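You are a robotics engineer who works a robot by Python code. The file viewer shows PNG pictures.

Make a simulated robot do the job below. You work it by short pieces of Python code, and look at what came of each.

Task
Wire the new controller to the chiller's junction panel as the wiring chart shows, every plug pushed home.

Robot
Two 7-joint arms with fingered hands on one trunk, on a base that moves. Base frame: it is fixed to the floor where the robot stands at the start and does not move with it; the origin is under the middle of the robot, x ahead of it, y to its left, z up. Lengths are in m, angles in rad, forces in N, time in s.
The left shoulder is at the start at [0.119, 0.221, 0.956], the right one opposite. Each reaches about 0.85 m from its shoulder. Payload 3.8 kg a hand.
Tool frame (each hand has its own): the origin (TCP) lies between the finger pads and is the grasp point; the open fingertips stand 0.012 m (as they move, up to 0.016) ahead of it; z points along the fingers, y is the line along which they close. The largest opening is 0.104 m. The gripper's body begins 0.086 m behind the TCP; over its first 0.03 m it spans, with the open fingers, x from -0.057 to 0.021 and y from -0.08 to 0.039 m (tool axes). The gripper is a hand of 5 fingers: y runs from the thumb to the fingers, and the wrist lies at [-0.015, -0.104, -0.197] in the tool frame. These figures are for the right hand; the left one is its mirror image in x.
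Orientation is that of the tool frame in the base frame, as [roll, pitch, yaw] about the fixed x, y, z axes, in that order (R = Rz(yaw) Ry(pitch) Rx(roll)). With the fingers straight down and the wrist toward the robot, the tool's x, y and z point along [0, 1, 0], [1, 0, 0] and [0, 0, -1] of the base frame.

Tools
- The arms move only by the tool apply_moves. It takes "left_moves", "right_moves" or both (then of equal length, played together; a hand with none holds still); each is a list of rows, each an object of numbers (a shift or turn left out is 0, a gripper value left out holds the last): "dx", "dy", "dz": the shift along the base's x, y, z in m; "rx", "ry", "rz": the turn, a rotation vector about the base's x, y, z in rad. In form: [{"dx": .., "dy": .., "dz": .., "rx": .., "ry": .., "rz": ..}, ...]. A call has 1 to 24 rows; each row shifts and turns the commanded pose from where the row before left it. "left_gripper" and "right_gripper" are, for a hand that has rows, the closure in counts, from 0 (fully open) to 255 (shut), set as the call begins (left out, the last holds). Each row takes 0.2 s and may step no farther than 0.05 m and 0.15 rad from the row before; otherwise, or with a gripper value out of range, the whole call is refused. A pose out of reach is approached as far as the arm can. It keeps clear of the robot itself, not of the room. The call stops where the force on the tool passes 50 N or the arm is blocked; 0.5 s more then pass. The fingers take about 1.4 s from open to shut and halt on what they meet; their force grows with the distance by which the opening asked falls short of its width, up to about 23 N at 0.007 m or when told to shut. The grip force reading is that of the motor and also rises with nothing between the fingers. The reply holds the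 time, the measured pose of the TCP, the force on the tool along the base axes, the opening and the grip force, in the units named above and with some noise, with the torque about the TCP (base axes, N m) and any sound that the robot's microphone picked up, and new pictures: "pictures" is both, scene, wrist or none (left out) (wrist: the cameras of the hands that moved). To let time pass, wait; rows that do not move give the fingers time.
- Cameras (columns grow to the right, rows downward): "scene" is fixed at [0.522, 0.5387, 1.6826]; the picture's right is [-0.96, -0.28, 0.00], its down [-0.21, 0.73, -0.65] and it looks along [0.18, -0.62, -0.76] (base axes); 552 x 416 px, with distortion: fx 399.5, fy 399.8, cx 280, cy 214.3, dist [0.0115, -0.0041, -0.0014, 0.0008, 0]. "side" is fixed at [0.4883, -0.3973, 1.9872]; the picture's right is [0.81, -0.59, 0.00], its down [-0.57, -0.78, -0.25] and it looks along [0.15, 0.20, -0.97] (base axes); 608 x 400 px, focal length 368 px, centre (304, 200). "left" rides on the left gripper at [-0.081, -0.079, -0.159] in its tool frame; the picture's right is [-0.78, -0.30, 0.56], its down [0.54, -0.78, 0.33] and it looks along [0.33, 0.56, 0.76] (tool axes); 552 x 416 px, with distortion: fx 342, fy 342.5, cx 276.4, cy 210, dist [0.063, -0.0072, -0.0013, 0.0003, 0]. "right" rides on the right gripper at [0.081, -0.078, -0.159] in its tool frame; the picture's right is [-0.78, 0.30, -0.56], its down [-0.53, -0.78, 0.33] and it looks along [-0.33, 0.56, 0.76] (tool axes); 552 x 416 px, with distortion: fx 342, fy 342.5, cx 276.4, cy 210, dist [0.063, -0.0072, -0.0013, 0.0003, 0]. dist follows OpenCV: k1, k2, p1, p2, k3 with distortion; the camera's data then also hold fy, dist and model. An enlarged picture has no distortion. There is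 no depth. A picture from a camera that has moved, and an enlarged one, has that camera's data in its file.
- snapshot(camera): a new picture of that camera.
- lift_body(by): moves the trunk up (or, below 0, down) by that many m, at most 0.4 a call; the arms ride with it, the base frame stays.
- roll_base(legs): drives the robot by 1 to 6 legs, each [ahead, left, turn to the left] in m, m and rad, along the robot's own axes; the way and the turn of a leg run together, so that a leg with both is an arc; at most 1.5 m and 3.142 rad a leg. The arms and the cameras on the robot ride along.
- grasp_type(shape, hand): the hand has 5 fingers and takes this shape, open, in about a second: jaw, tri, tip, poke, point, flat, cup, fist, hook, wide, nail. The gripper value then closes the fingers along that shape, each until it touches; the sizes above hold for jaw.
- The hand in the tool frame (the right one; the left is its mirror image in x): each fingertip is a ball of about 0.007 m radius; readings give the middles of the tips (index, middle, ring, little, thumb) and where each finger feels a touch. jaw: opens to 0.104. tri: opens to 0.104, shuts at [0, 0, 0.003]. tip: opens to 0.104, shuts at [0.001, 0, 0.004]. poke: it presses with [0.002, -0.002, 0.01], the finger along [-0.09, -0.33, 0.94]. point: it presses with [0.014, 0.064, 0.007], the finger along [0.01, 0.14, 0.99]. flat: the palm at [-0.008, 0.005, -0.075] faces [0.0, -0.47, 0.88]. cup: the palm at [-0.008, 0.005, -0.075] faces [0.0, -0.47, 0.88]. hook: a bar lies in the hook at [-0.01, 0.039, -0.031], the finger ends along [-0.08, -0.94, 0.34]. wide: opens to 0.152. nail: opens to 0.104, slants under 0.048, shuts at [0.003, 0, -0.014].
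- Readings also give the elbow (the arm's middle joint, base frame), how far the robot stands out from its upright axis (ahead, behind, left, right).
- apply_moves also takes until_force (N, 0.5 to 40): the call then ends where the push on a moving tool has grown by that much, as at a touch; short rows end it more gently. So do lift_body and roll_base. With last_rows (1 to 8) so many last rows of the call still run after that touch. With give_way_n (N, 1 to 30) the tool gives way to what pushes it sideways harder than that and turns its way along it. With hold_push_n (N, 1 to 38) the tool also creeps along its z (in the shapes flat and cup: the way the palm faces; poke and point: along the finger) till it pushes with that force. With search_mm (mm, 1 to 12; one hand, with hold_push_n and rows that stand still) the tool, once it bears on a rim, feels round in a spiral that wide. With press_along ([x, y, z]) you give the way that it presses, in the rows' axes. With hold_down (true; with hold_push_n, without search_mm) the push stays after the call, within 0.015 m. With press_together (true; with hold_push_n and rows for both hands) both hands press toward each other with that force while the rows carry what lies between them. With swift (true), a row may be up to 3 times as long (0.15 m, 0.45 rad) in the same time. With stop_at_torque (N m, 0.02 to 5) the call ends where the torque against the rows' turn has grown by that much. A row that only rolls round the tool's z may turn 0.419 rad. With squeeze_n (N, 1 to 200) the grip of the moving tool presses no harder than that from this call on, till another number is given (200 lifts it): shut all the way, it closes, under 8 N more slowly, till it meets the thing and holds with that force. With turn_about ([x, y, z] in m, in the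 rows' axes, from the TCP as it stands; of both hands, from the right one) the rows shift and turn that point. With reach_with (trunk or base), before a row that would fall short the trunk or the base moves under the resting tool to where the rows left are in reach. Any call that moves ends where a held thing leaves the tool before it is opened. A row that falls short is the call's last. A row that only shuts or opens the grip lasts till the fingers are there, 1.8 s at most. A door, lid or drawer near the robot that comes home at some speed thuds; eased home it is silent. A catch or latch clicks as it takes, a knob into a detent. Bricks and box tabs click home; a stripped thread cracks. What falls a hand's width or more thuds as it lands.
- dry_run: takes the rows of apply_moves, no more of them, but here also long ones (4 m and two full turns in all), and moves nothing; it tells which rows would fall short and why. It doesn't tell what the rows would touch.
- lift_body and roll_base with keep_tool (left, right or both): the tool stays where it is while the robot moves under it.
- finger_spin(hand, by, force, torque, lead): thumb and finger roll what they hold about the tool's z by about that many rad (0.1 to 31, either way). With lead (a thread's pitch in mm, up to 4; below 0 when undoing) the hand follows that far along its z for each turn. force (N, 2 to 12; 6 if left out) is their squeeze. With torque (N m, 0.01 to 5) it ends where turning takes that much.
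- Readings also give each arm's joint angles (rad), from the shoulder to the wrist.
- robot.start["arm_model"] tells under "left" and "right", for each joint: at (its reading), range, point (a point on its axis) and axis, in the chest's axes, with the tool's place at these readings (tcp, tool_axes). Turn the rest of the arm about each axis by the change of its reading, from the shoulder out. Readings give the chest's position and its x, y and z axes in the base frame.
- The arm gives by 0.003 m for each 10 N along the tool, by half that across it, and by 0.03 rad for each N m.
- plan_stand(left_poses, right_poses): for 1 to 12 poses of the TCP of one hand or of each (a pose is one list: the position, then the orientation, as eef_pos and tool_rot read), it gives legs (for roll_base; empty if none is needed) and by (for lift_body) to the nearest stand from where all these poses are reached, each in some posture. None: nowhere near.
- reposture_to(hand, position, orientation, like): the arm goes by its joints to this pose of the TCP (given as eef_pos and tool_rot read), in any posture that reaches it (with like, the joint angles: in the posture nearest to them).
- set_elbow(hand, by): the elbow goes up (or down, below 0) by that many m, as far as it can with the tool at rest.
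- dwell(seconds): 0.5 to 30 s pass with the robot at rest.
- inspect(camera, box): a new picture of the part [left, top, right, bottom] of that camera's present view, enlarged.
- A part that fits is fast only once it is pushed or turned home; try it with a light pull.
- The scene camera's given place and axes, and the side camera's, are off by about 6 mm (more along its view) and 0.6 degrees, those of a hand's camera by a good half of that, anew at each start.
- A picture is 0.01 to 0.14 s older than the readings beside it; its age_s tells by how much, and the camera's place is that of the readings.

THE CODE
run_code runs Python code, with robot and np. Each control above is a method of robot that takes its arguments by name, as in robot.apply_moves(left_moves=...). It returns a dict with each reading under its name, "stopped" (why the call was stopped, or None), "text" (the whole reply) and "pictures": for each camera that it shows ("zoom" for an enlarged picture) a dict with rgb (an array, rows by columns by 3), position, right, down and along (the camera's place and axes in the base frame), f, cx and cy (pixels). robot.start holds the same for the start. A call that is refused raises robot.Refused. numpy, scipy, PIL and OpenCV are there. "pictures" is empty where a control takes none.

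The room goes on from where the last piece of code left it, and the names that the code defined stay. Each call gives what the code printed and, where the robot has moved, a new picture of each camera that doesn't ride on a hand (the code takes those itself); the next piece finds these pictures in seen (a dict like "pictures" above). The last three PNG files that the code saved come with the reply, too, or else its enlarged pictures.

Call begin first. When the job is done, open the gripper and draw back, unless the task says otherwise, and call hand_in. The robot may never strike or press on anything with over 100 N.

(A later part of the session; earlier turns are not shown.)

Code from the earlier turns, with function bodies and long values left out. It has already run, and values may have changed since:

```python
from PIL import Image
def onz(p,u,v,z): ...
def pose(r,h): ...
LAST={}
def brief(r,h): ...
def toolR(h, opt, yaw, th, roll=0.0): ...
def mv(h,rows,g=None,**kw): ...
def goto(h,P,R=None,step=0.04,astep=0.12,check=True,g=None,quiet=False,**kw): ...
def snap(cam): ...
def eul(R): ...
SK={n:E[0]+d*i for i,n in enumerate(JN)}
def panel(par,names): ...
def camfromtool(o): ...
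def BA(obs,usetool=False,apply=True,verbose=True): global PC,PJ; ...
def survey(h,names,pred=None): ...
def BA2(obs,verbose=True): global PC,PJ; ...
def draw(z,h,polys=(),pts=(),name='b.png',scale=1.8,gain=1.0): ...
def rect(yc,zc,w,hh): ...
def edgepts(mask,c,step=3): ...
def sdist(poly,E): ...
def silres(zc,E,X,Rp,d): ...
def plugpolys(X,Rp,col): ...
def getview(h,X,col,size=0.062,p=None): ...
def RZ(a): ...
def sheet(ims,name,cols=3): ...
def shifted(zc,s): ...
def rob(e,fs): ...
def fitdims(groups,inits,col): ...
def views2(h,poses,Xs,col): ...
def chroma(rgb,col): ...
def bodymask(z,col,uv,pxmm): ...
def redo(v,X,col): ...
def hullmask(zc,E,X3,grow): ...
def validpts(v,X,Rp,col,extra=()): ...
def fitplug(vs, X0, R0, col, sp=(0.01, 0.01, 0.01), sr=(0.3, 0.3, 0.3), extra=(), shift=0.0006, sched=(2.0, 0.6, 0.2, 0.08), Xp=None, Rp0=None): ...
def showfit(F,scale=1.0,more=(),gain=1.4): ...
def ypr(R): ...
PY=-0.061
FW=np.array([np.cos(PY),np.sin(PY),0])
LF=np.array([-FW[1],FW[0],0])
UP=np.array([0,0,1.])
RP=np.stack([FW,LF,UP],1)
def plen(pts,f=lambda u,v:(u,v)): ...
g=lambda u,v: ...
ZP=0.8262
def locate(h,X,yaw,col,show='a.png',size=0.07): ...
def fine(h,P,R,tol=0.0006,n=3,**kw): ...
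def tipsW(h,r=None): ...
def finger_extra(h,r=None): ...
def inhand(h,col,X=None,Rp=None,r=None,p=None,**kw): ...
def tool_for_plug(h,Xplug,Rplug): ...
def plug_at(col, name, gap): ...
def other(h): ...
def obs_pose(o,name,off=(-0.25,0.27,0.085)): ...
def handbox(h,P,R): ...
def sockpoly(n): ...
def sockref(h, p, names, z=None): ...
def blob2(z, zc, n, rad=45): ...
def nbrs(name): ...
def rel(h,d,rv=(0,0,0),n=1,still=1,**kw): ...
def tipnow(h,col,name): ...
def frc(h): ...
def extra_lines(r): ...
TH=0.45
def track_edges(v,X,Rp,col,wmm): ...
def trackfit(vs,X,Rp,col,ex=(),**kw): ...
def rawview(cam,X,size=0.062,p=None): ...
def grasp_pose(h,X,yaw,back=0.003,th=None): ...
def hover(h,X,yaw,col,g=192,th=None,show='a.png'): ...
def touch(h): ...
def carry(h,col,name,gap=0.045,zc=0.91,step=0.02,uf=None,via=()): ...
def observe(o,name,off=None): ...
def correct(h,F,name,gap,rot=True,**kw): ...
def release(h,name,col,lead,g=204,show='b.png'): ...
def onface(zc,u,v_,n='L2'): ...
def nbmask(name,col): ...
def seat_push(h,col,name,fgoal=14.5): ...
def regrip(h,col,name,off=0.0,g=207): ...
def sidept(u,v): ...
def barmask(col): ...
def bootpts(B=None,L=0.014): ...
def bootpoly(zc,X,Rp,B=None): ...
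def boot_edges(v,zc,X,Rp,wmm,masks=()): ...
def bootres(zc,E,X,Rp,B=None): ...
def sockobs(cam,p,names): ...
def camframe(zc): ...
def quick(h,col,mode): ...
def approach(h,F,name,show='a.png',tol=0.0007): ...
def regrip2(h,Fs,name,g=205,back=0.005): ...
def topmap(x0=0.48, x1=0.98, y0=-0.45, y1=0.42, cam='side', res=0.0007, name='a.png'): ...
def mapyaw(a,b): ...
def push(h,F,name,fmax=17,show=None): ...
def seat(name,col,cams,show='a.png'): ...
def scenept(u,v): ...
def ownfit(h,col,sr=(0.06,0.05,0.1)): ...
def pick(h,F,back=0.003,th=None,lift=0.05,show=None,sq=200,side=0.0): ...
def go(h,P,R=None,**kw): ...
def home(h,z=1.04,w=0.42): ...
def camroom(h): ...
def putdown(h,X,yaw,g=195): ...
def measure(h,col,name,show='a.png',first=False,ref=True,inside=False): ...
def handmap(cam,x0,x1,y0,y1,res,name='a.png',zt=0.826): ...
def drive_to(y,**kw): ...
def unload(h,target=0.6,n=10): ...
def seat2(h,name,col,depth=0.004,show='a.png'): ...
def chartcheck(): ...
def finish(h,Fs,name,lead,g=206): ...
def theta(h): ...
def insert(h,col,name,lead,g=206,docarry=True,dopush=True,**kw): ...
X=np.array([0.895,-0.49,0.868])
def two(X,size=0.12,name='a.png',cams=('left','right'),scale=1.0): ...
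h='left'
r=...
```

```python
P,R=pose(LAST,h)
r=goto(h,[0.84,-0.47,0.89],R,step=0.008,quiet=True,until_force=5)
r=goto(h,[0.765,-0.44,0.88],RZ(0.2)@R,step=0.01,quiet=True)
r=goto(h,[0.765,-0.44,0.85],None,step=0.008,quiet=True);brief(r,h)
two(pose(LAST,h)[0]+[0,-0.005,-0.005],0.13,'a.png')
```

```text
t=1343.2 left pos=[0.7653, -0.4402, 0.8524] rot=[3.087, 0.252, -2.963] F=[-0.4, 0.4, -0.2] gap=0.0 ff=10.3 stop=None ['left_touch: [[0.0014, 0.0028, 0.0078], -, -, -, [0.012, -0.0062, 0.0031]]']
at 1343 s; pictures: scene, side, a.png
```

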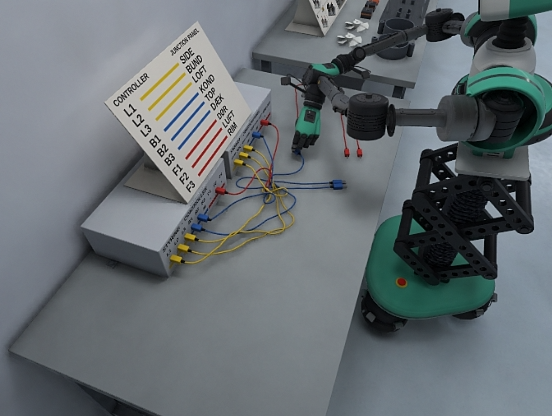

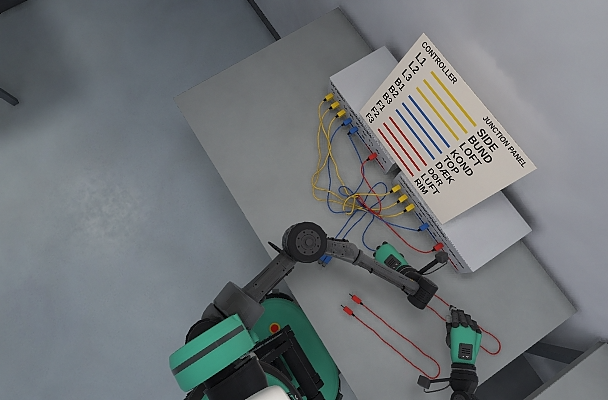

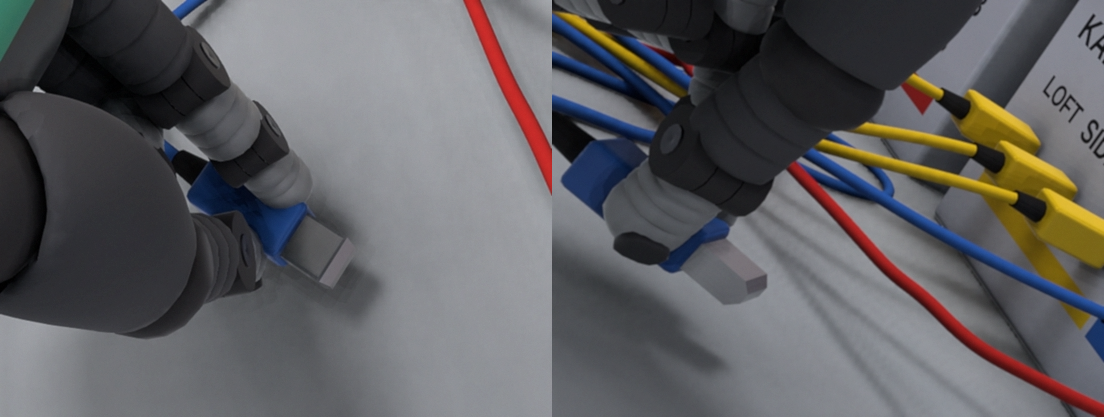

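```python
r=rel(h,[0,0,-0.026],n=13,still=0,until_force=2.5);brief(r,h)
r=mv(h,[{},{}]);print(frc(h),touch(h))
for i in range(5):
    if LAST[h+'_contact_force'][2]>1.0: break
    r=rel(h,[0,0,-0.001],still=2);print(pose(r,h)[0],frc(h),touch(h))
print(tipsW(LAST,h) if 'tipsW' in globals() else '')
two(pose(LAST,h)[0]+[0,-0.005,-0.005],0.13,'a.png')
```

```text
t=1345.8 left pos=[0.766, -0.4411, 0.8348] rot=[3.087, 0.252, -2.963] F=[1.3, 0.8, 2.1] gap=0.0 ff=13.7 stop=stopped in row 11 (left hand): the force on the tool changed by as much as was asked; the commanded pose now lies on the row's line, as far along as the tool got ['left_touch: [[0.0004, -0.0054, -0.0011], -, -, -, [0.0144, -0.0028, -0.0031]]', "stopped in row 11 (left hand): the force on the tool changed by as much as was asked; the commanded pose now lies on the row's line, as far along as the tool got"]
[0.6621 0.6416 6.5   ] ['left_touch: [[0.0012, -0.0053, 0.0034], -, -, -, [0.0154, -0.0034, -0.0011]]']
Traceback (most recent call last):
  File "code113", line 6, in <module>
    print(tipsW(LAST,h) if 'tipsW' in globals() else '')
          ~~~~~^^^^^^^^
  File "code33", line 10, in tipsW
    r=r or LAST;P,R=pose(r,h);return P+np.array(r[h+'_fingertips'])@R.T
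                    ~~~~^^^^^
  File "code5", line 13, in pose
    def pose(r,h): return np.array(r[h+'_eef_pos']),Rot.from_euler('xyz',r[h+'_tool_rot']).as_matrix()
                                     ~^~~~~~~~~~~
TypeError: unsupported operand type(s) for +: 'dict' and 'str'
at 1347 s; pictures: scene, side
```

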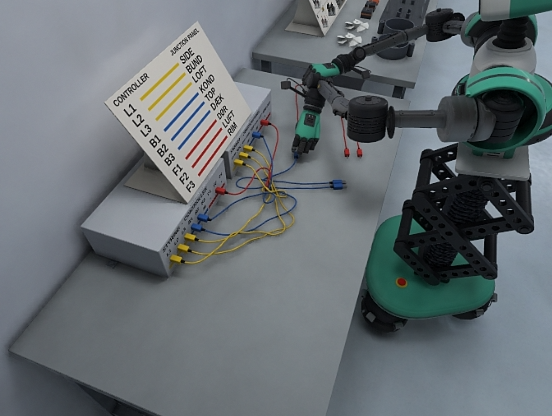

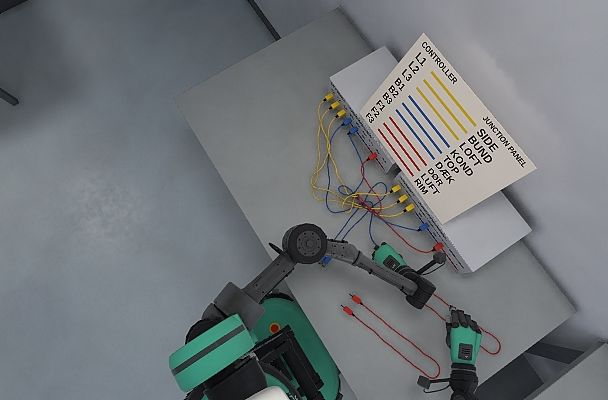

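```python
r=rel(h,[0,0,0.0015],still=1)
two(pose(LAST,h)[0]+[0,-0.005,-0.005],0.13,'b.png')
r=mv(h,[{}],g=225);print(r[h+'_finger_gap'],touch(h),frc(h))
r=mv(h,[{}],g=185);print(r[h+'_finger_gap'],touch(h),frc(h),extra_lines(r))
r=rel(h,[0,0,0.012],n=3,still=0);r=rel(h,[0,0,0.025],n=2);print(extra_lines(r))
two([0.765,-0.447,0.826],0.13,'a.png')
```

```text
0.0146 [] [ 0.2423 -0.6865  0.5   ]
0.0276 [] [-0.0267 -1.2039 -0.3   ] []
[]
at 1352 s; pictures: scene, side, b.png, a.png
```

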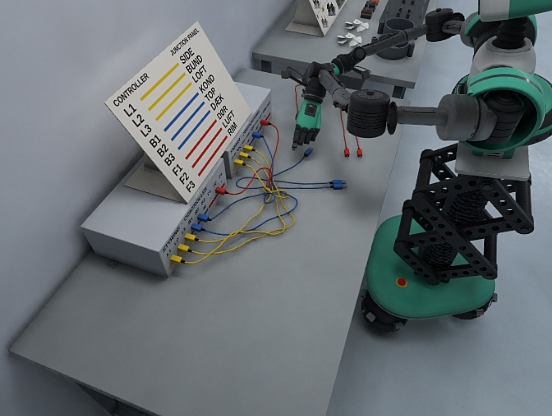

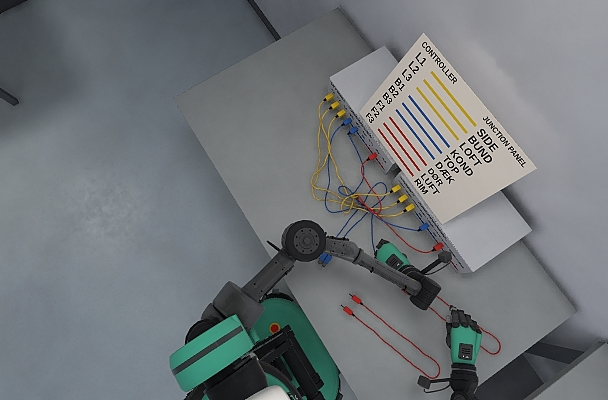

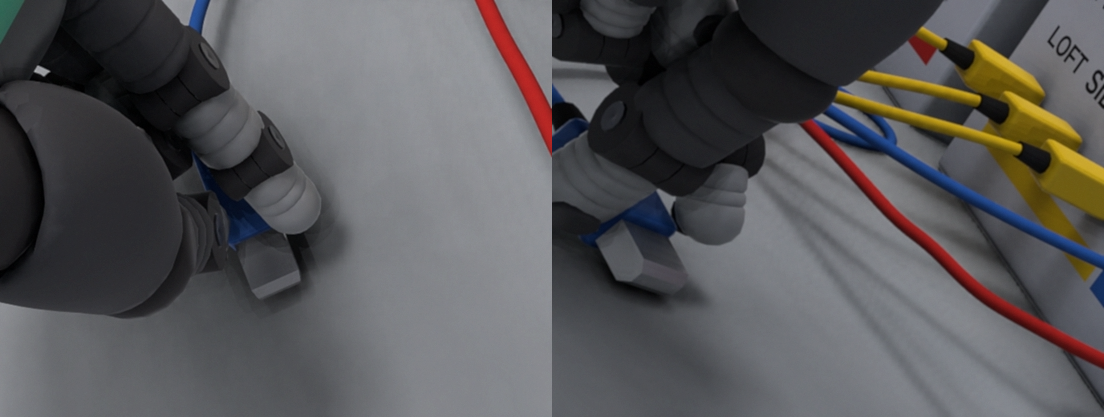

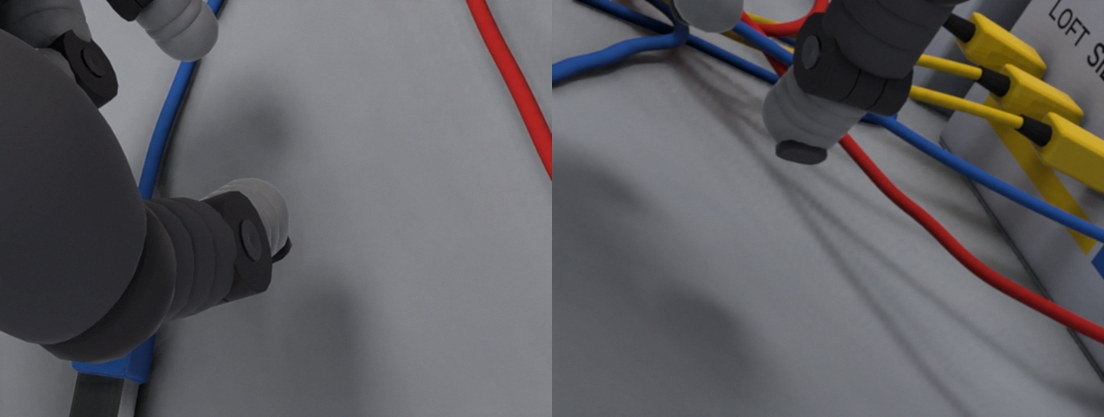

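```python
P,R=pose(LAST,h)
r=goto(h,P+[0,0.02,0.05],R,quiet=True)
two([0.715,-0.455,0.826],0.10,'b.png')
```

```text
at 1352 s; pictures: scene, side, b.png
```

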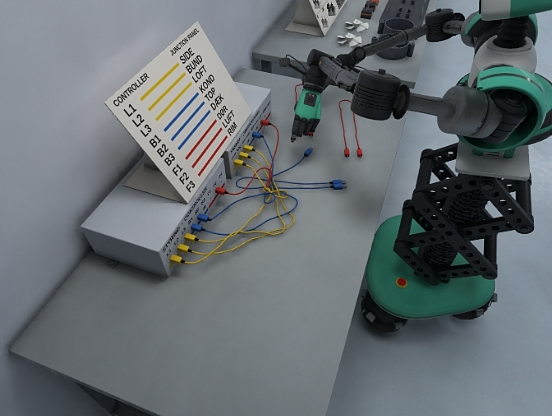

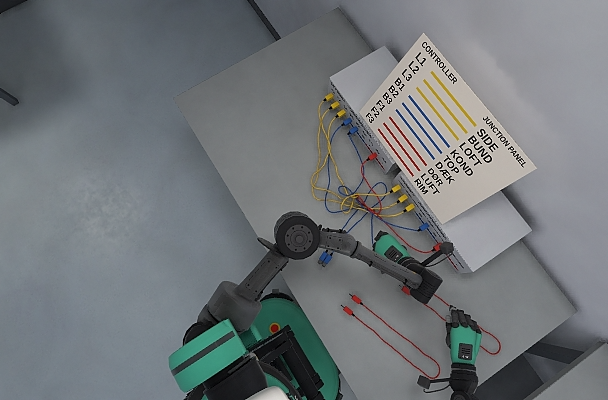

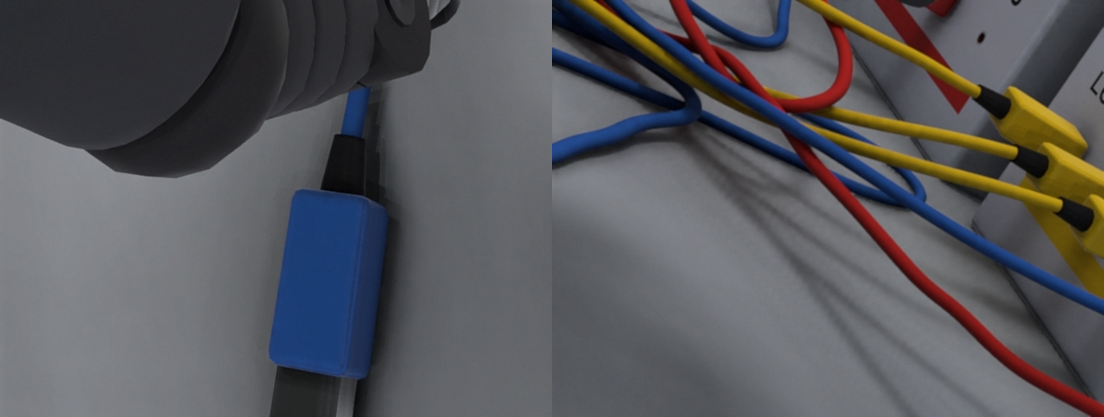

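```python
p=snap('left');v=rawview('left',[0.705,-0.455,0.826],size=0.12,p=p)
a=np.asarray(v['z']['rgb']).astype(int);m=(a[...,2]>a[...,0]+50)
import scipy.ndimage as ndi
m2=ndi.binary_erosion(m,iterations=14);yy,xx=np.nonzero(m2);X0=onz(v['zc'],xx.mean(),yy.mean(),ZP+0.003);print(X0)
F=locate('left',X0,-2.1,'b',show='b.png')
```

```text
[ 0.7236 -0.4639  0.8292]
plug [ 0.7251 -0.4641  0.826 ] ypr [-1.8457 -0.004  -0.0093] [(184, 205)]
at 1353 s; pictures: scene, side, b.png
```

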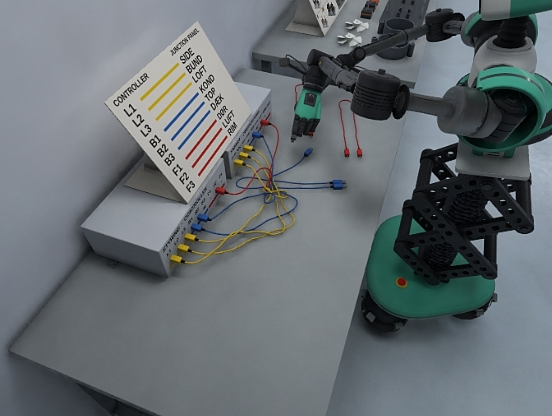

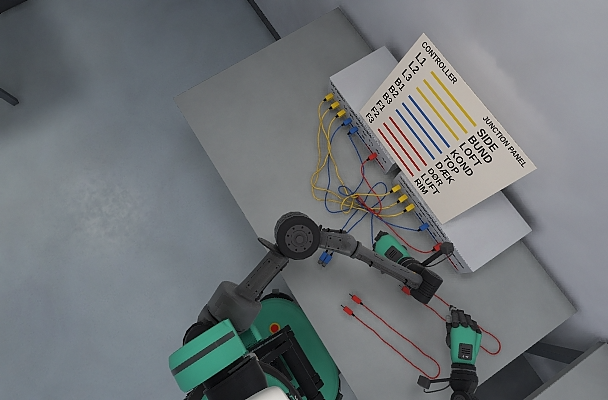

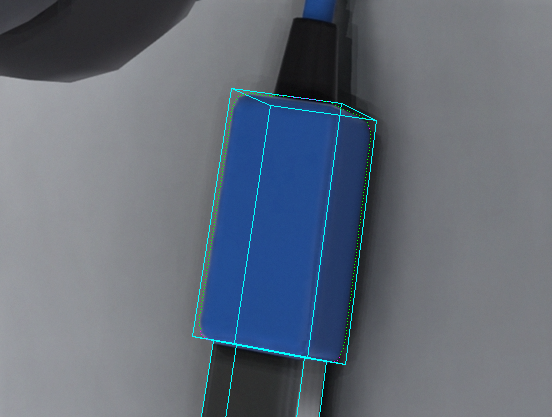

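```python
F=hover('left',F['X'],ypr(F['R'])[0],'b')
print(LAST['left_joint angles'])
```

```text
plug [ 0.7248 -0.4648  0.8261] ypr [-1.846   0.0021  0.0018] [(187, 189)]
[2.023, 1.145, -2.166, 1.932, 1.539, -0.459, 0.716]
at 1358 s; pictures: scene, side, a.png
```

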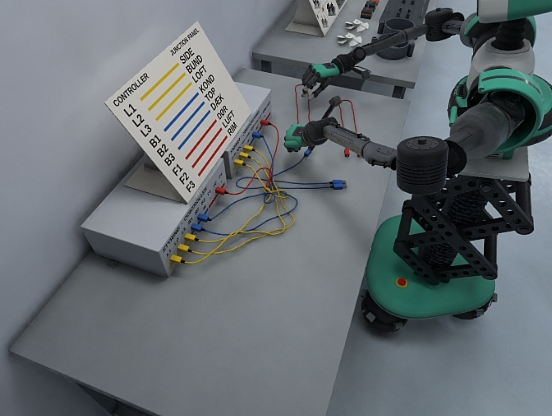

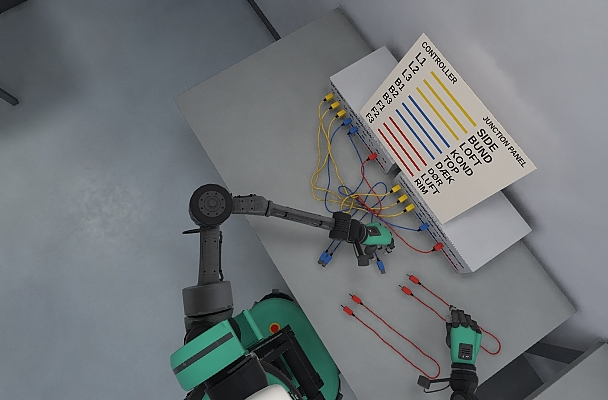

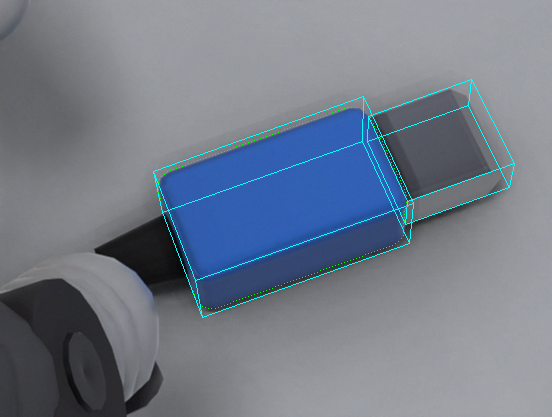

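```python
F2=pick('left',F,back=0.004,lift=0.025,show='a.png')
print(touch('left'),LAST['left_fingertips'])
```

```text
down err [ 0.8 -1.   1.5] -> [-0.2  0.4 -0.6] [-0.6, 0.2, 3.2] ['left_touch: [-, -, -, -, [0.0052, -0.0224, 0.0117]]']
 in hand [-0.5 -1.1  7.6] [-107.4   -0.3   -1.2] [(69, 69)] grip 0.0078 10.4
['left_touch: [[-0.0014, 0.0065, 0.004], -, -, -, [-0.0013, -0.0086, 0.0034]]'] [[-0.0011, 0.0116, 0.0042], [0.0091, -0.0029, -0.0586], [0.025, -0.004, -0.0662], [0.037, -0.0048, -0.0714], [-0.001, -0.0136, 0.003]]
at 1369 s; pictures: scene, side, a.png
```

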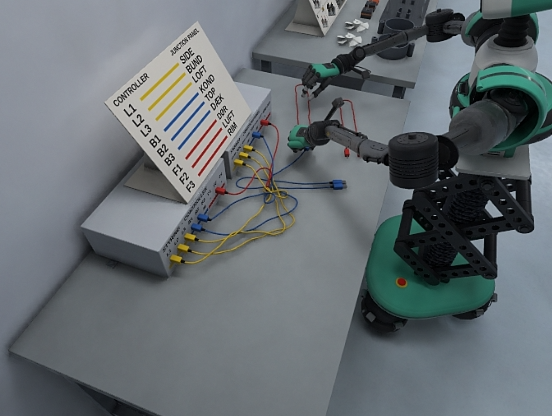

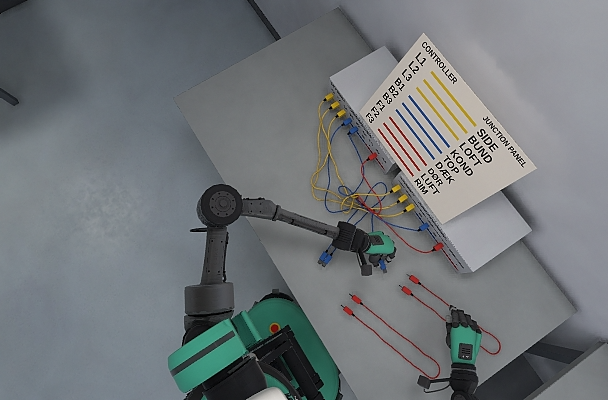

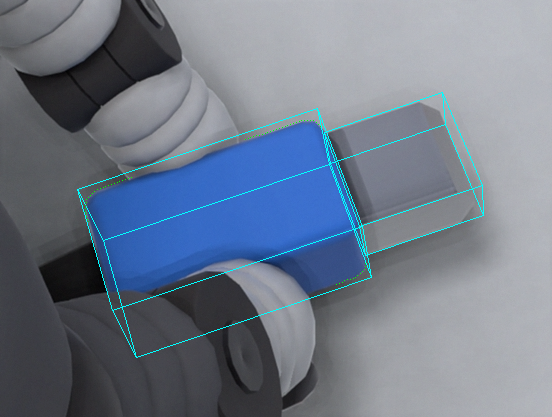

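```python
h='left'
P,R=tool_for_plug(h,[0.745,-0.45,0.853],RZ(-0.9));go(h,P,R,step=0.012,astep=0.09)
P,R=tool_for_plug(h,[0.775,-0.455,0.862],RZ(PY));go(h,P,R,step=0.012,astep=0.09)
F2=ownfit(h,'b',sr=(0.1,0.12,0.12));showfit(F2,1.0)[0].save('a.png');print(theta(h),touch(h),LAST['left_fingertips'])
```

```text
in hand [-0.6 -1.8  8. ] [-9.  -4.9  2.2] [(89, 96)] grip 0.0096 10.4
0.43765017540099915 ['left_touch: [[-0.0023, 0.0061, 0.003], -, -, -, [-0.0003, -0.0081, 0.0024]]'] [[-0.0031, 0.0104, 0.0042], [0.0091, -0.0029, -0.0586], [0.025, -0.004, -0.0662], [0.037, -0.0048, -0.0714], [-0.0008, -0.0138, 0.0029]]
at 1376 s; pictures: scene, side, a.png
```

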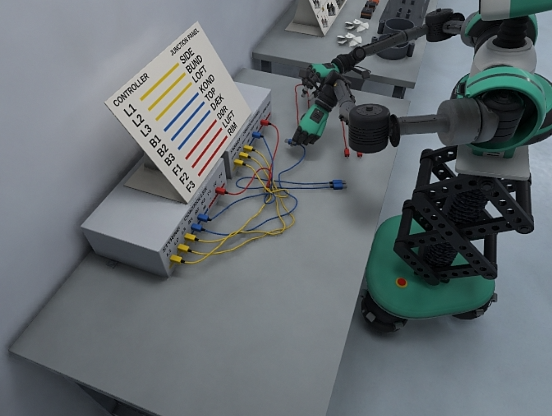

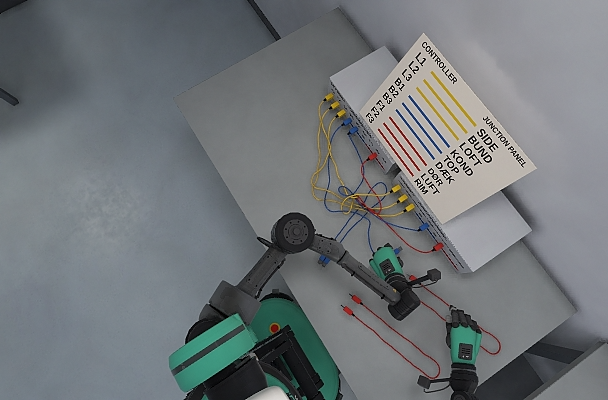

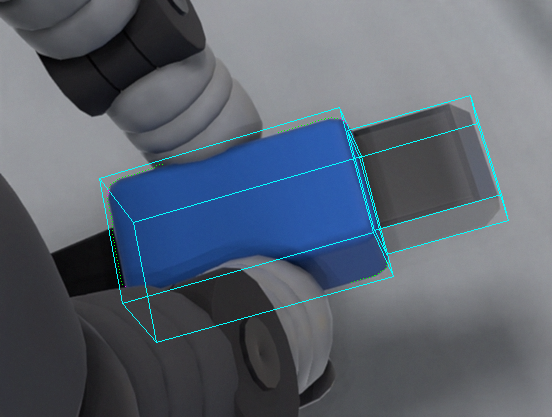

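```python
ok=insert('left','b','KOND','BB',dopush=False,zc=0.885,step=0.012)
print(touch('left'),LAST['left_fingertips'],LAST['left_finger_gap'])
```

```text
t=1383.3 left pos=[0.8271, -0.4779, 0.8778] rot=[-3.135, 0.356, -3.087] F=[0.0, -0.8, -0.9] gap=0.0085 ff=9.7 stop=None ['left_touch: [[-0.0006, 0.0055, 0.0045], -, -, -, [-0.0021, -0.0092, 0.004]]']
  tip [-49.5   3.2   4.9] ypr [ 4.  -3.9 -0. ] [(71, 79), (35, 35), (86, 90)] inh [-2.1 -2.1  6.6] 1 1
  tip [-23.8   1.1  -0.4] ypr [ 1.9 -0.9 -0.5] [(59, 71), (0, 30), (82, 93)] inh [-4.5 -1.1  8.1] 1 1
  tip [-11.    1.6  -1.6] ypr [ 2.1 -1.1 -0.9] [(60, 67), (0, 7), (78, 99)] inh [-4.5  0.9  9.3] 0 1
  tip [-11.8   0.7  -0.4] ypr [ 2.7 -2.6 -0.7] [(61, 66), (0, 6), (85, 97)] inh [-3.9 -0.3  8.6] 0 1
  tip [-11.7   0.1   0.9] ypr [ 1.7 -4.6 -0.2] [(64, 66), (0, 6), (83, 95)] inh [-4.  -0.3  8.2] 0 1
  tip [-5.  -0.2  0.3] ypr [ 1.  -4.8 -0.2] [(59, 66), (0, 0), (75, 88)] inh [-2.6 -1.4  7.8] 0 0
  tip [-5.1  0.5  1. ] ypr [ 2.2 -6.4 -0.1] [(62, 64), (0, 0), (75, 87)] inh [-2.6 -1.4  7.8] 0 0
  tip [-5.1  0.5  1.3] ypr [ 2.3 -7.2 -0.2] [(63, 64), (0, 0), (75, 88)] inh [-2.6 -1.5  7.9] 0 0
  tip [-3.  -0.1 -0.1] ypr [ 2.6 -7.2 -0.2] [(63, 64), (0, 0), (76, 89)] inh [-2.7 -1.3  8.1] 0 0
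  tip [-3.1 -0.2  0.3] ypr [ 2.3 -7.9 -0.4] [(65, 65), (0, 0), (79, 91)] inh [-2.8 -1.3  8.1] 0 0
tilt 0.28 camera room 0.038
['left_touch: [[-0.0008, 0.0057, 0.0034], -, -, -, [-0.0019, -0.0083, 0.0036]]'] [[-0.0009, 0.0096, 0.0046], [0.0091, -0.0029, -0.0586], [0.025, -0.004, -0.0662], [0.037, -0.0048, -0.0714], [-0.0019, -0.0138, 0.0037]] 0.008
at 1420 s; pictures: scene, side, a.png
```

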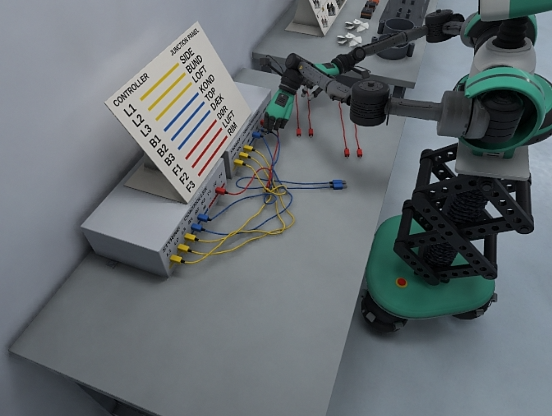

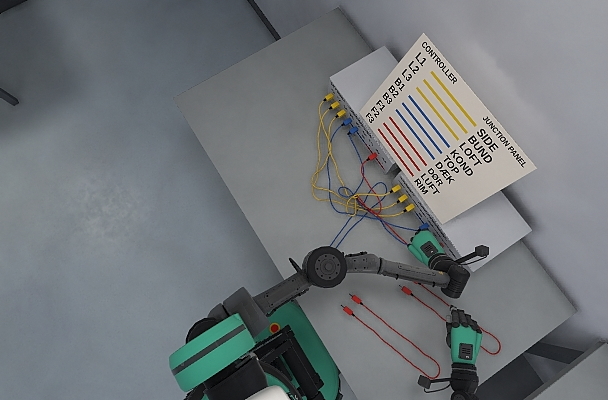

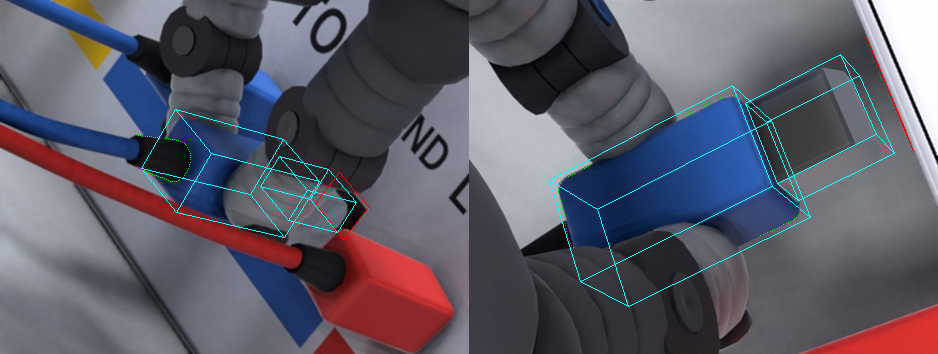

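```python
h='left';name='KOND';col='b'
F=measure(h,col,name,show=None,first=True)
r=rel(h,RP@np.array([0.002,-F['tip'][1],-F['tip'][2]]),n=2,still=1,until_force=3);print(frc(h).round(1),r['stopped'])
for i in range(2):
    r=rel(h,0.002*FW,n=2,still=2,until_force=3);print(frc(h).round(1),r['stopped'],tipnow(h,col,name)[0])
    if r['stopped'] or frc(h)[0]<-3: break
F=measure(h,col,name,first=True,inside=True,show='a.png')
```

```text
tip [-3.2 -0.8  0.7] ypr [ 1.3 -8.6 -1.2] [(64, 65), (0, 0), (78, 90)] inh [-2.6 -1.5  7.9] 0 0
  tip [-3.2 -0.9  0.6] ypr [ 1.4 -8.7 -1.6] [(64, 66), (0, 0), (77, 89)] inh [-2.6 -1.5  8. ] 0 0
[ 0.2  0.5 -0.2] None
[-0.1 -0.  -0.3] None [-0.2501 -0.5762 -0.3627]
[-0.9 -0.4  0.3] None [ 1.8094  0.1507 -0.3627]
  tip [ 2.5 -0.   0.4] ypr [ 1.5 -9.2 -3. ] [(61, 63), (0, 0), (89, 102)] inh [-3.2 -1.7  8.1] 0 0
  tip [2.4 0.  0.4] ypr [ 1.6 -9.2 -3.3] [(61, 63), (0, 0), (90, 103)] inh [-3.1 -1.6  8.1] 0 0
at 1425 s; pictures: scene, side, a.png
```

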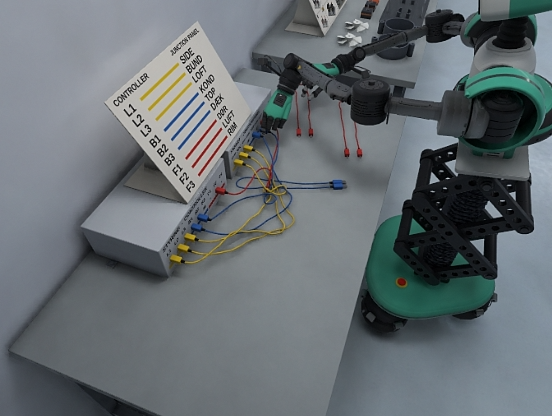

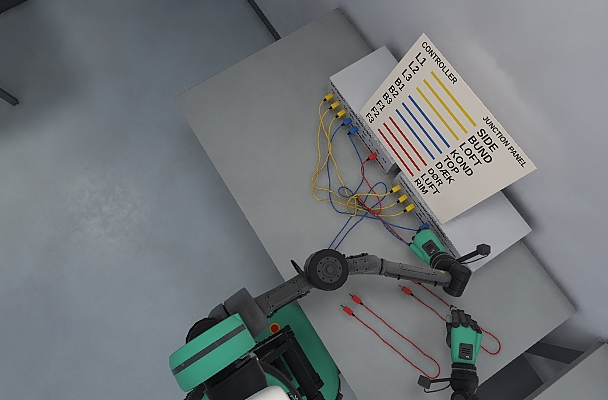

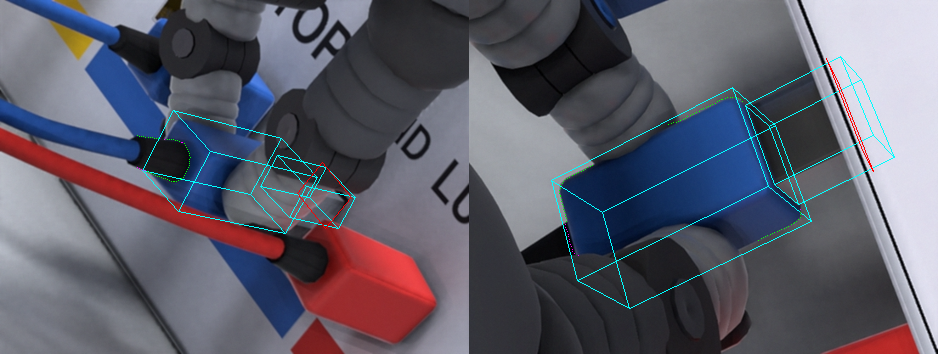

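```python
for i in range(3):
    r=rel(h,RP@np.array([0.0005,0.0002,0.0014]),n=2,still=2,until_force=4);print(frc(h).round(1),r['stopped'],touch(h))
    if r['stopped']: break
F=measure(h,col,name,first=True,inside=True,show='a.png')
```

```text
[-0.8  1.  -0.8] None ['left_touch: [[-0.001, 0.0062, 0.0039], -, -, -, [-0.0028, -0.0084, 0.0039]]']
[-1.5  0.9 -0.6] None ['left_touch: [[-0.001, 0.006, 0.0042], -, -, -, [-0.0006, -0.0084, 0.0041]]']
[-1.3  0.8 -0.9] None ['left_touch: [[-0.0014, 0.0057, 0.0037], -, -, -, [-0.0004, -0.0086, 0.0045]]']
  tip [3.  0.  0.2] ypr [-0.  -4.  -1.8] [(58, 63), (0, 0), (85, 95)] inh [-1.6 -1.3  7.7] 0 0
at 1429 s; pictures: scene, side, a.png
```

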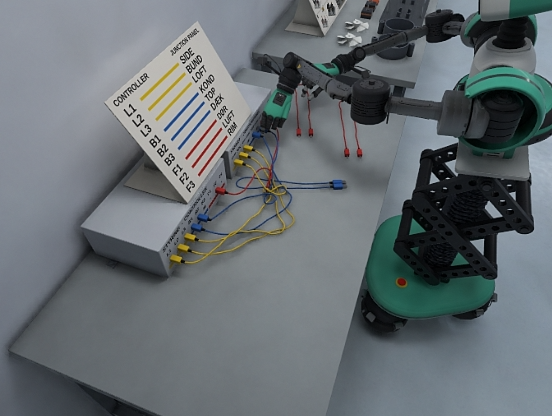

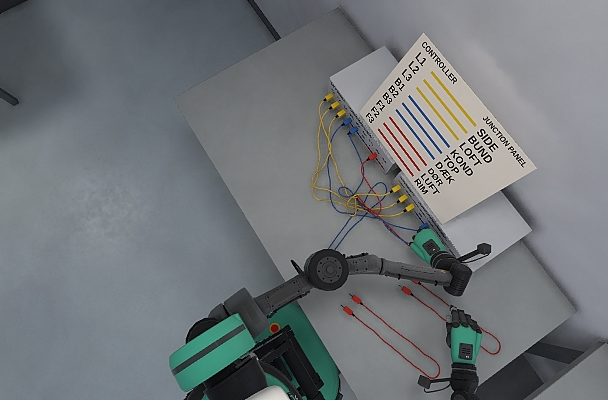

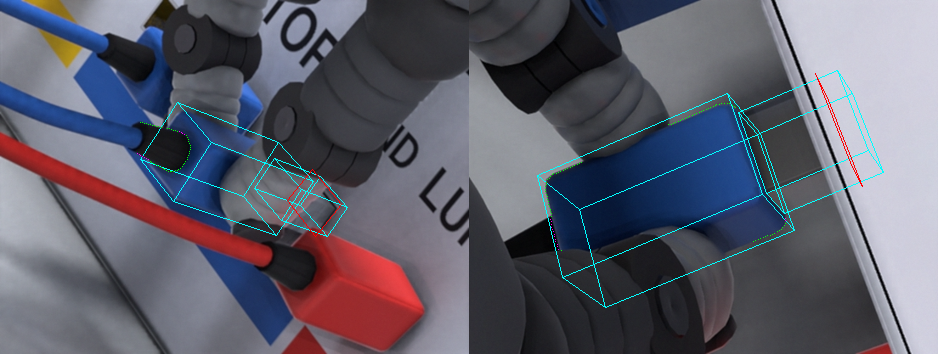

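```python
for i in range(2):
    r=rel(h,RP@np.array([0.0008,0.0,0.0011]),n=2,still=2,until_force=4);print(frc(h).round(1),r['stopped'],touch(h))
    if r['stopped']: break
F=measure(h,col,name,first=True,inside=True,show=None)
for i in range(2):
    if abs(F['ang'][1])>0.04: break
    r=rel(h,RP@np.array([0.0015,0.0,0.0]),n=2,still=2,until_force=4);print(frc(h).round(1),r['stopped'],touch(h))
    if r['stopped'] or frc(h)[0]<-4.5: break
F=measure(h,col,name,first=True,inside=True,show='a.png')
```

```text
[-1.9  0.4 -1.1] None ['left_touch: [[-0.0009, 0.0063, 0.0039], -, -, -, [-0.0019, -0.0082, 0.0029]]']
[-1.7 -0.9 -1.5] None ['left_touch: [[-0.0005, 0.0072, 0.0044], -, -, -, [-0.0014, -0.0077, 0.0022]]']
  tip [ 5.2  0.2 -0.1] ypr [ 1.2  2.  -1. ] [(57, 62), (0, 0), (77, 84)] inh [-2.6 -3.   8.4] 0 0
[-3.3 -1.9 -0.6] None ['left_touch: [[-0.0015, 0.0069, 0.0031], -, -, -, [-0.003, -0.0085, 0.0035]]']
[-4.5 -1.9  0.7] None ['left_touch: [[-0.0014, 0.0068, 0.0036], -, -, -, [-0.0021, -0.0075, 0.0032]]']
  tip [ 5.   0.  -0.4] ypr [ 0.7  4.7 -0.1] [(62, 65), (0, 0), (70, 80)] inh [-0.9 -1.1  8.7] 0 0
  tip [ 5.   0.1 -0.5] ypr [0.7 4.9 0.2] [(63, 65), (0, 0), (71, 81)] inh [-0.9 -1.1  8.6] 0 0
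at 1436 s; pictures: scene, side, a.png
```

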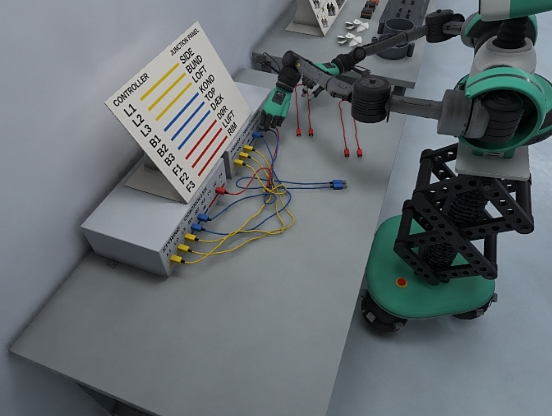

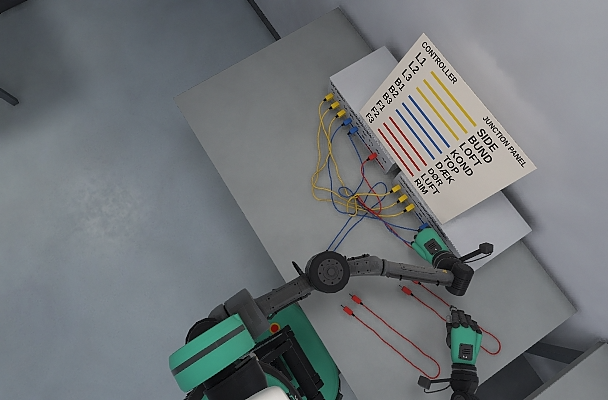

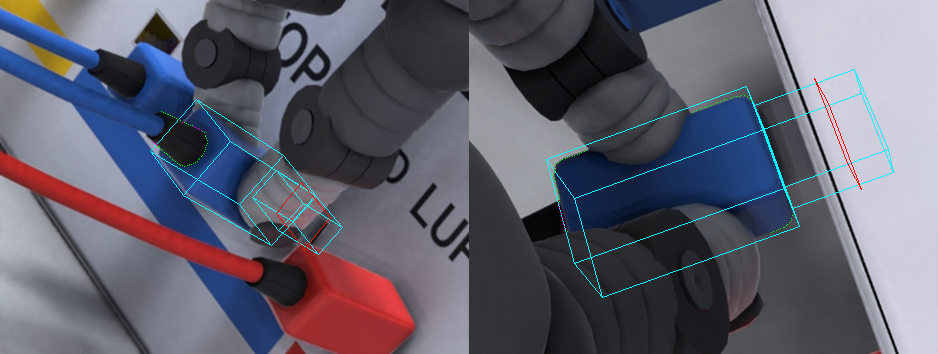

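```python
r=rel(h,RP@np.array([-0.0015,-0.0003,-0.0008]),n=2,still=2);print(frc(h).round(1))
r=rel(h,RP@np.array([0.0,0.0,-0.0012]),n=2,still=2);print(frc(h).round(1))
F=measure(h,col,name,first=True,inside=True,show='a.png')
print(LAST['left_fingertips'],LAST['left_finger_gap'])
v=rawview('right',SK['DAEK'],size=0.03);Image.fromarray(np.clip(np.asarray(v['z']['rgb'])*2.5,0,255).astype('uint8')).save('b.png')
```

```text
[-2.9 -1.8  0.4]
[-1.  -1.8  0.4]
  tip [ 4.2  0.  -0.2] ypr [0.3 2.3 0. ] [(62, 64), (0, 0), (64, 77)] inh [-0.4 -1.2  7.3] 0 0
  tip [ 4.2  0.  -0.2] ypr [0.3 2.2 0.1] [(61, 64), (0, 0), (67, 78)] inh [-0.4 -1.2  7.4] 0 0
[[-0.0011, 0.0085, 0.0035], [0.0091, -0.0029, -0.0586], [0.025, -0.004, -0.0662], [0.0368, -0.0061, -0.0715], [-0.0024, -0.0125, 0.0024]] 0.0065
at 1439 s; pictures: scene, side, a.png, b.png
```

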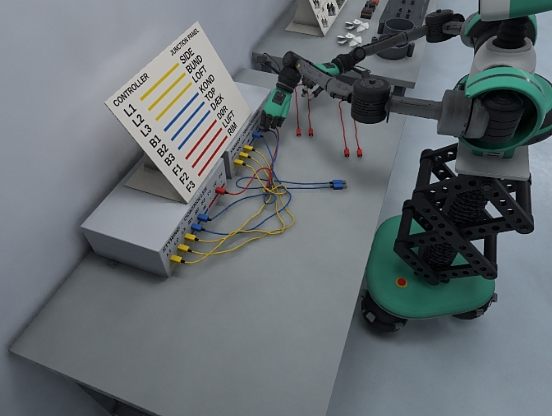

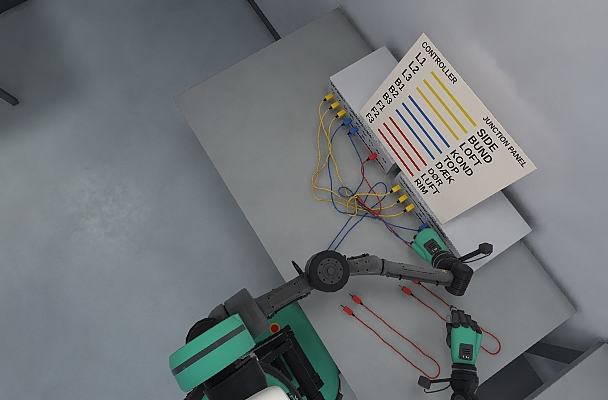

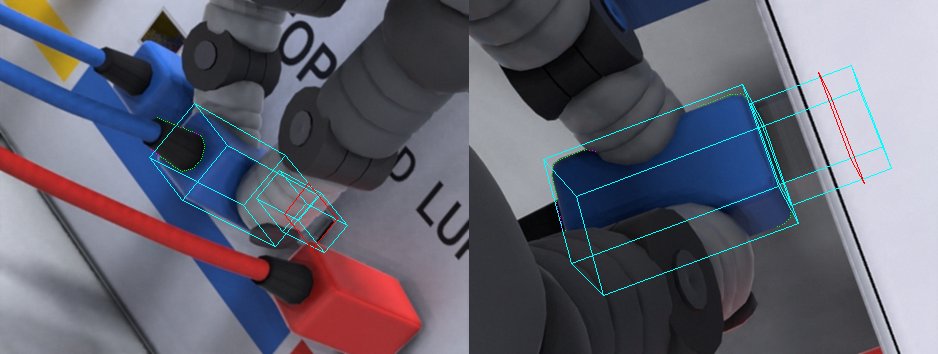

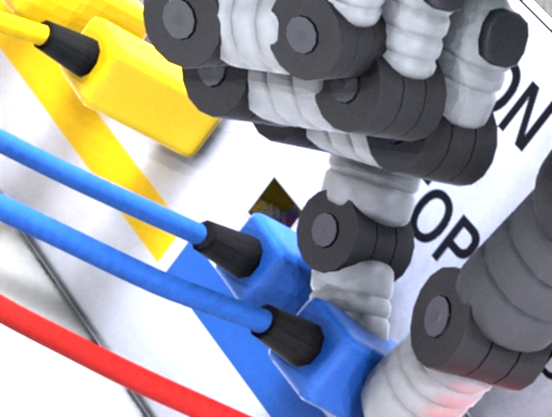

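```python
def sep(h): t=np.array(LAST[h+'_fingertips']);return ((t[0]-t[4])*1000).round(1)
r=rel(h,RP@np.array([0.0,-0.0007,-0.0012]),n=2,still=3);print(frc(h).round(1),sep(h),LAST['left_torque'] if 'left_torque' in LAST else [k for k in LAST if 'orq' in k])
F=measure(h,col,name,first=True,inside=True,show=None)
for i in range(3):
    r=rel(h,RP@np.array([0.001,0.0,0.0]),n=2,still=3,until_force=4);print(frc(h).round(1),r['stopped'],sep(h),tipnow(h,col,name)[0].round(1))
    if r['stopped'] or frc(h)[0]<-4.5: break
F=measure(h,col,name,first=True,inside=True,show='a.png')
```

```text
[-2.6 -1.1  1.2] [ 1.3 21.   1.1] [0.01, 0.0, -0.05]
  tip [ 4.5  0.  -0. ] ypr [-0.  -0.3 -1.5] [(62, 65), (0, 0), (71, 81)] inh [-1.5 -0.5  6.9] 0 0
  tip [4.5 0.  0. ] ypr [ 0.1 -0.3 -1.9] [(62, 65), (0, 0), (72, 81)] inh [-1.4 -0.6  6.9] 0 0
[-4.1 -0.6  1.6] None [ 1.3 21.   1.1] [ 4.8 -0.3  0.1]
[-2.6 -0.7  1.3] None [ 1.3 21.   1.1] [ 7.5 -1.  -0.4]
[-4.  -0.4  1. ] None [ 1.3 21.   1.1] [ 7.6 -0.9 -0.2]
  tip [6.8 0.1 0.2] ypr [ 0.4 -1.4 -1.8] [(57, 64), (0, 3), (69, 78)] inh [-0.7  0.4  6.9] 0 0
at 1445 s; pictures: scene, side, a.png
```

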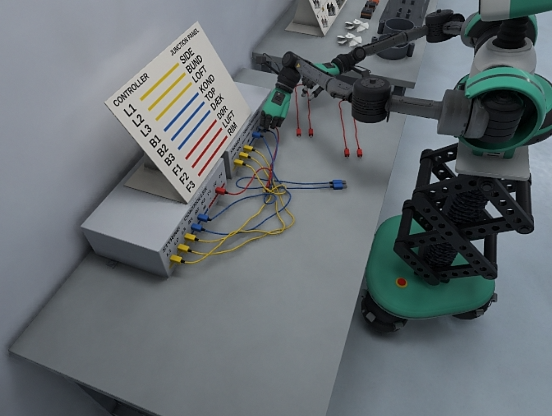

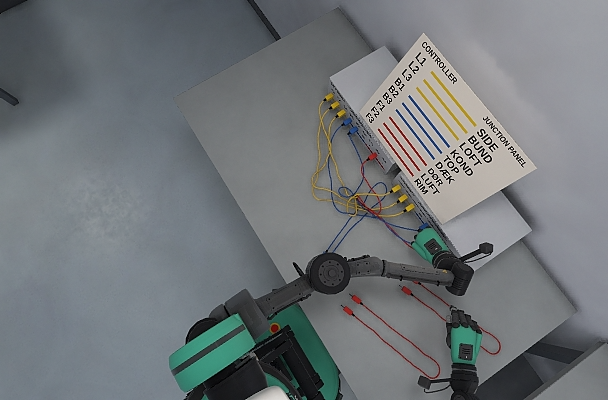

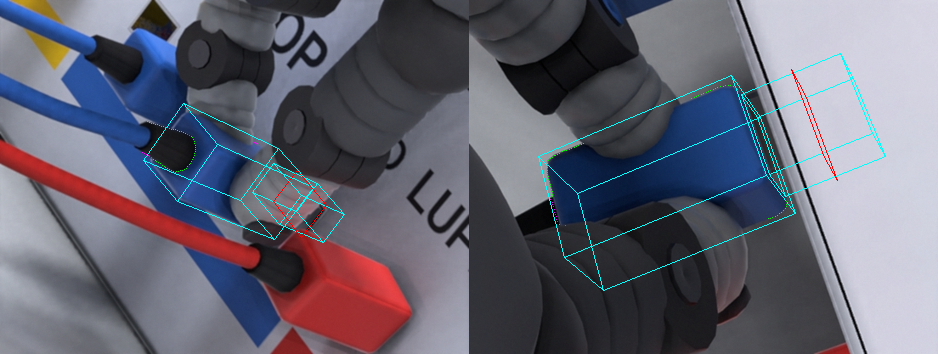

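```python
for i in range(5):
    r=rel(h,RP@np.array([0.001,0.0,0.0002 if i==0 else 0]),n=2,still=3,until_force=4);t=tipnow(h,col,name)[0];print(frc(h).round(1),r['stopped'],sep(h),t.round(1),extra_lines(r))
    if r['stopped'] or frc(h)[0]<-6.5 or t[0]>10.5: break
F=measure(h,col,name,first=True,inside=True,show='a.png')
```

```text
[-4.6 -1.9  0.3] None [ 1.3 21.   1.1] [8.8 1.1 1.4] []
[-4.2 -1.7  0.5] None [-0.8 21.   0.1] [9.1 1.2 0.9] []
[-6.6 -1.6  1.7] None [-0.8 21.   0.1] [ 7.3  1.  -0. ] []
  tip [ 9.  -0.4  0.2] ypr [-2.6 -1.5 -1.4] [(59, 63), (0, 0), (80, 82)] inh [-2.3  0.4  7.1] 0 0
at 1449 s; pictures: scene, side, a.png
```

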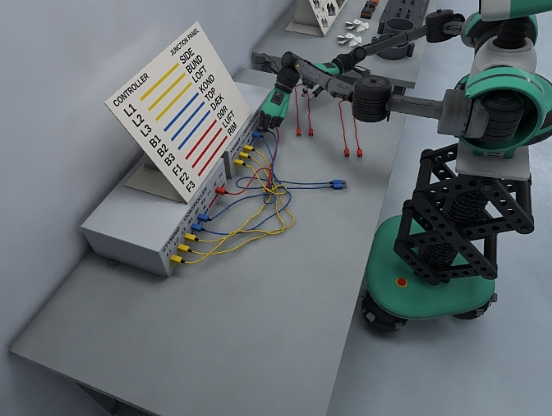

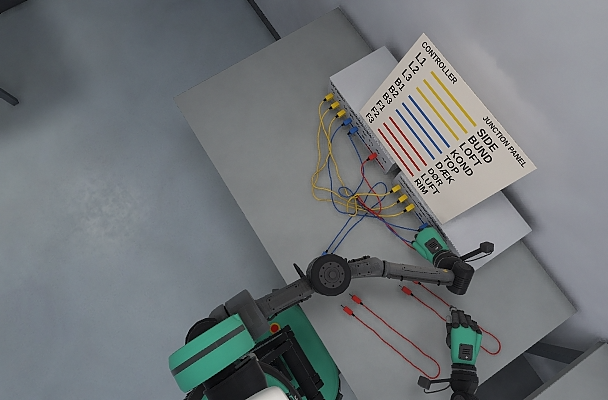

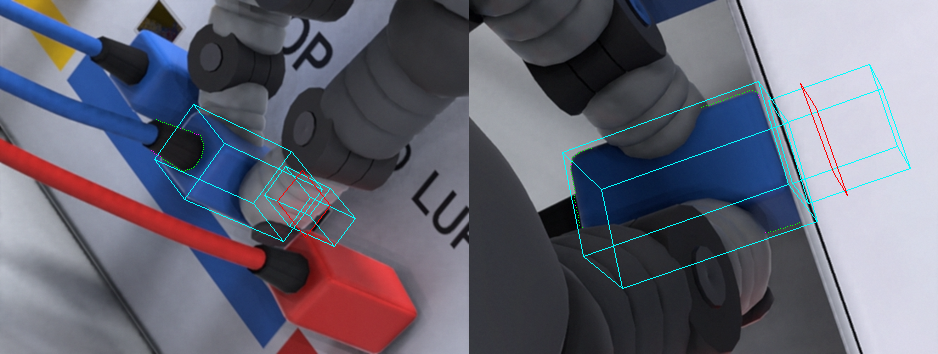

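```python
r=rel(h,-0.0006*LF,still=1)
unload(h);r=mv(h,[{}],g=206);r=mv(h,[{}]);print(' open',r[h+'_finger_gap'],frc(h).round(1),touch(h),extra_lines(r))
r=rel(h,[0,0,0.014],n=4,still=0,until_force=5);print(r['stopped'])
P,R=pose(LAST,h);Rn=toolR(h,'A',PY,TH);r=goto(h,P+0.010*UP-0.025*FW,Rn,step=0.01,astep=0.06,quiet=True)
Fs=seat2(h,name,col,depth=0.009)
```

```text
 unload [-1.7, -1.6, 0.6]
 open 0.0208 [-0.5 -0.   0.2] [] []
None
tip [ 8.2  0.4 -0.4] ypr [-0.3 -0.5 -1.7] [(227, 227), (48, 49)]
at 1456 s; pictures: scene, side, a.png
```

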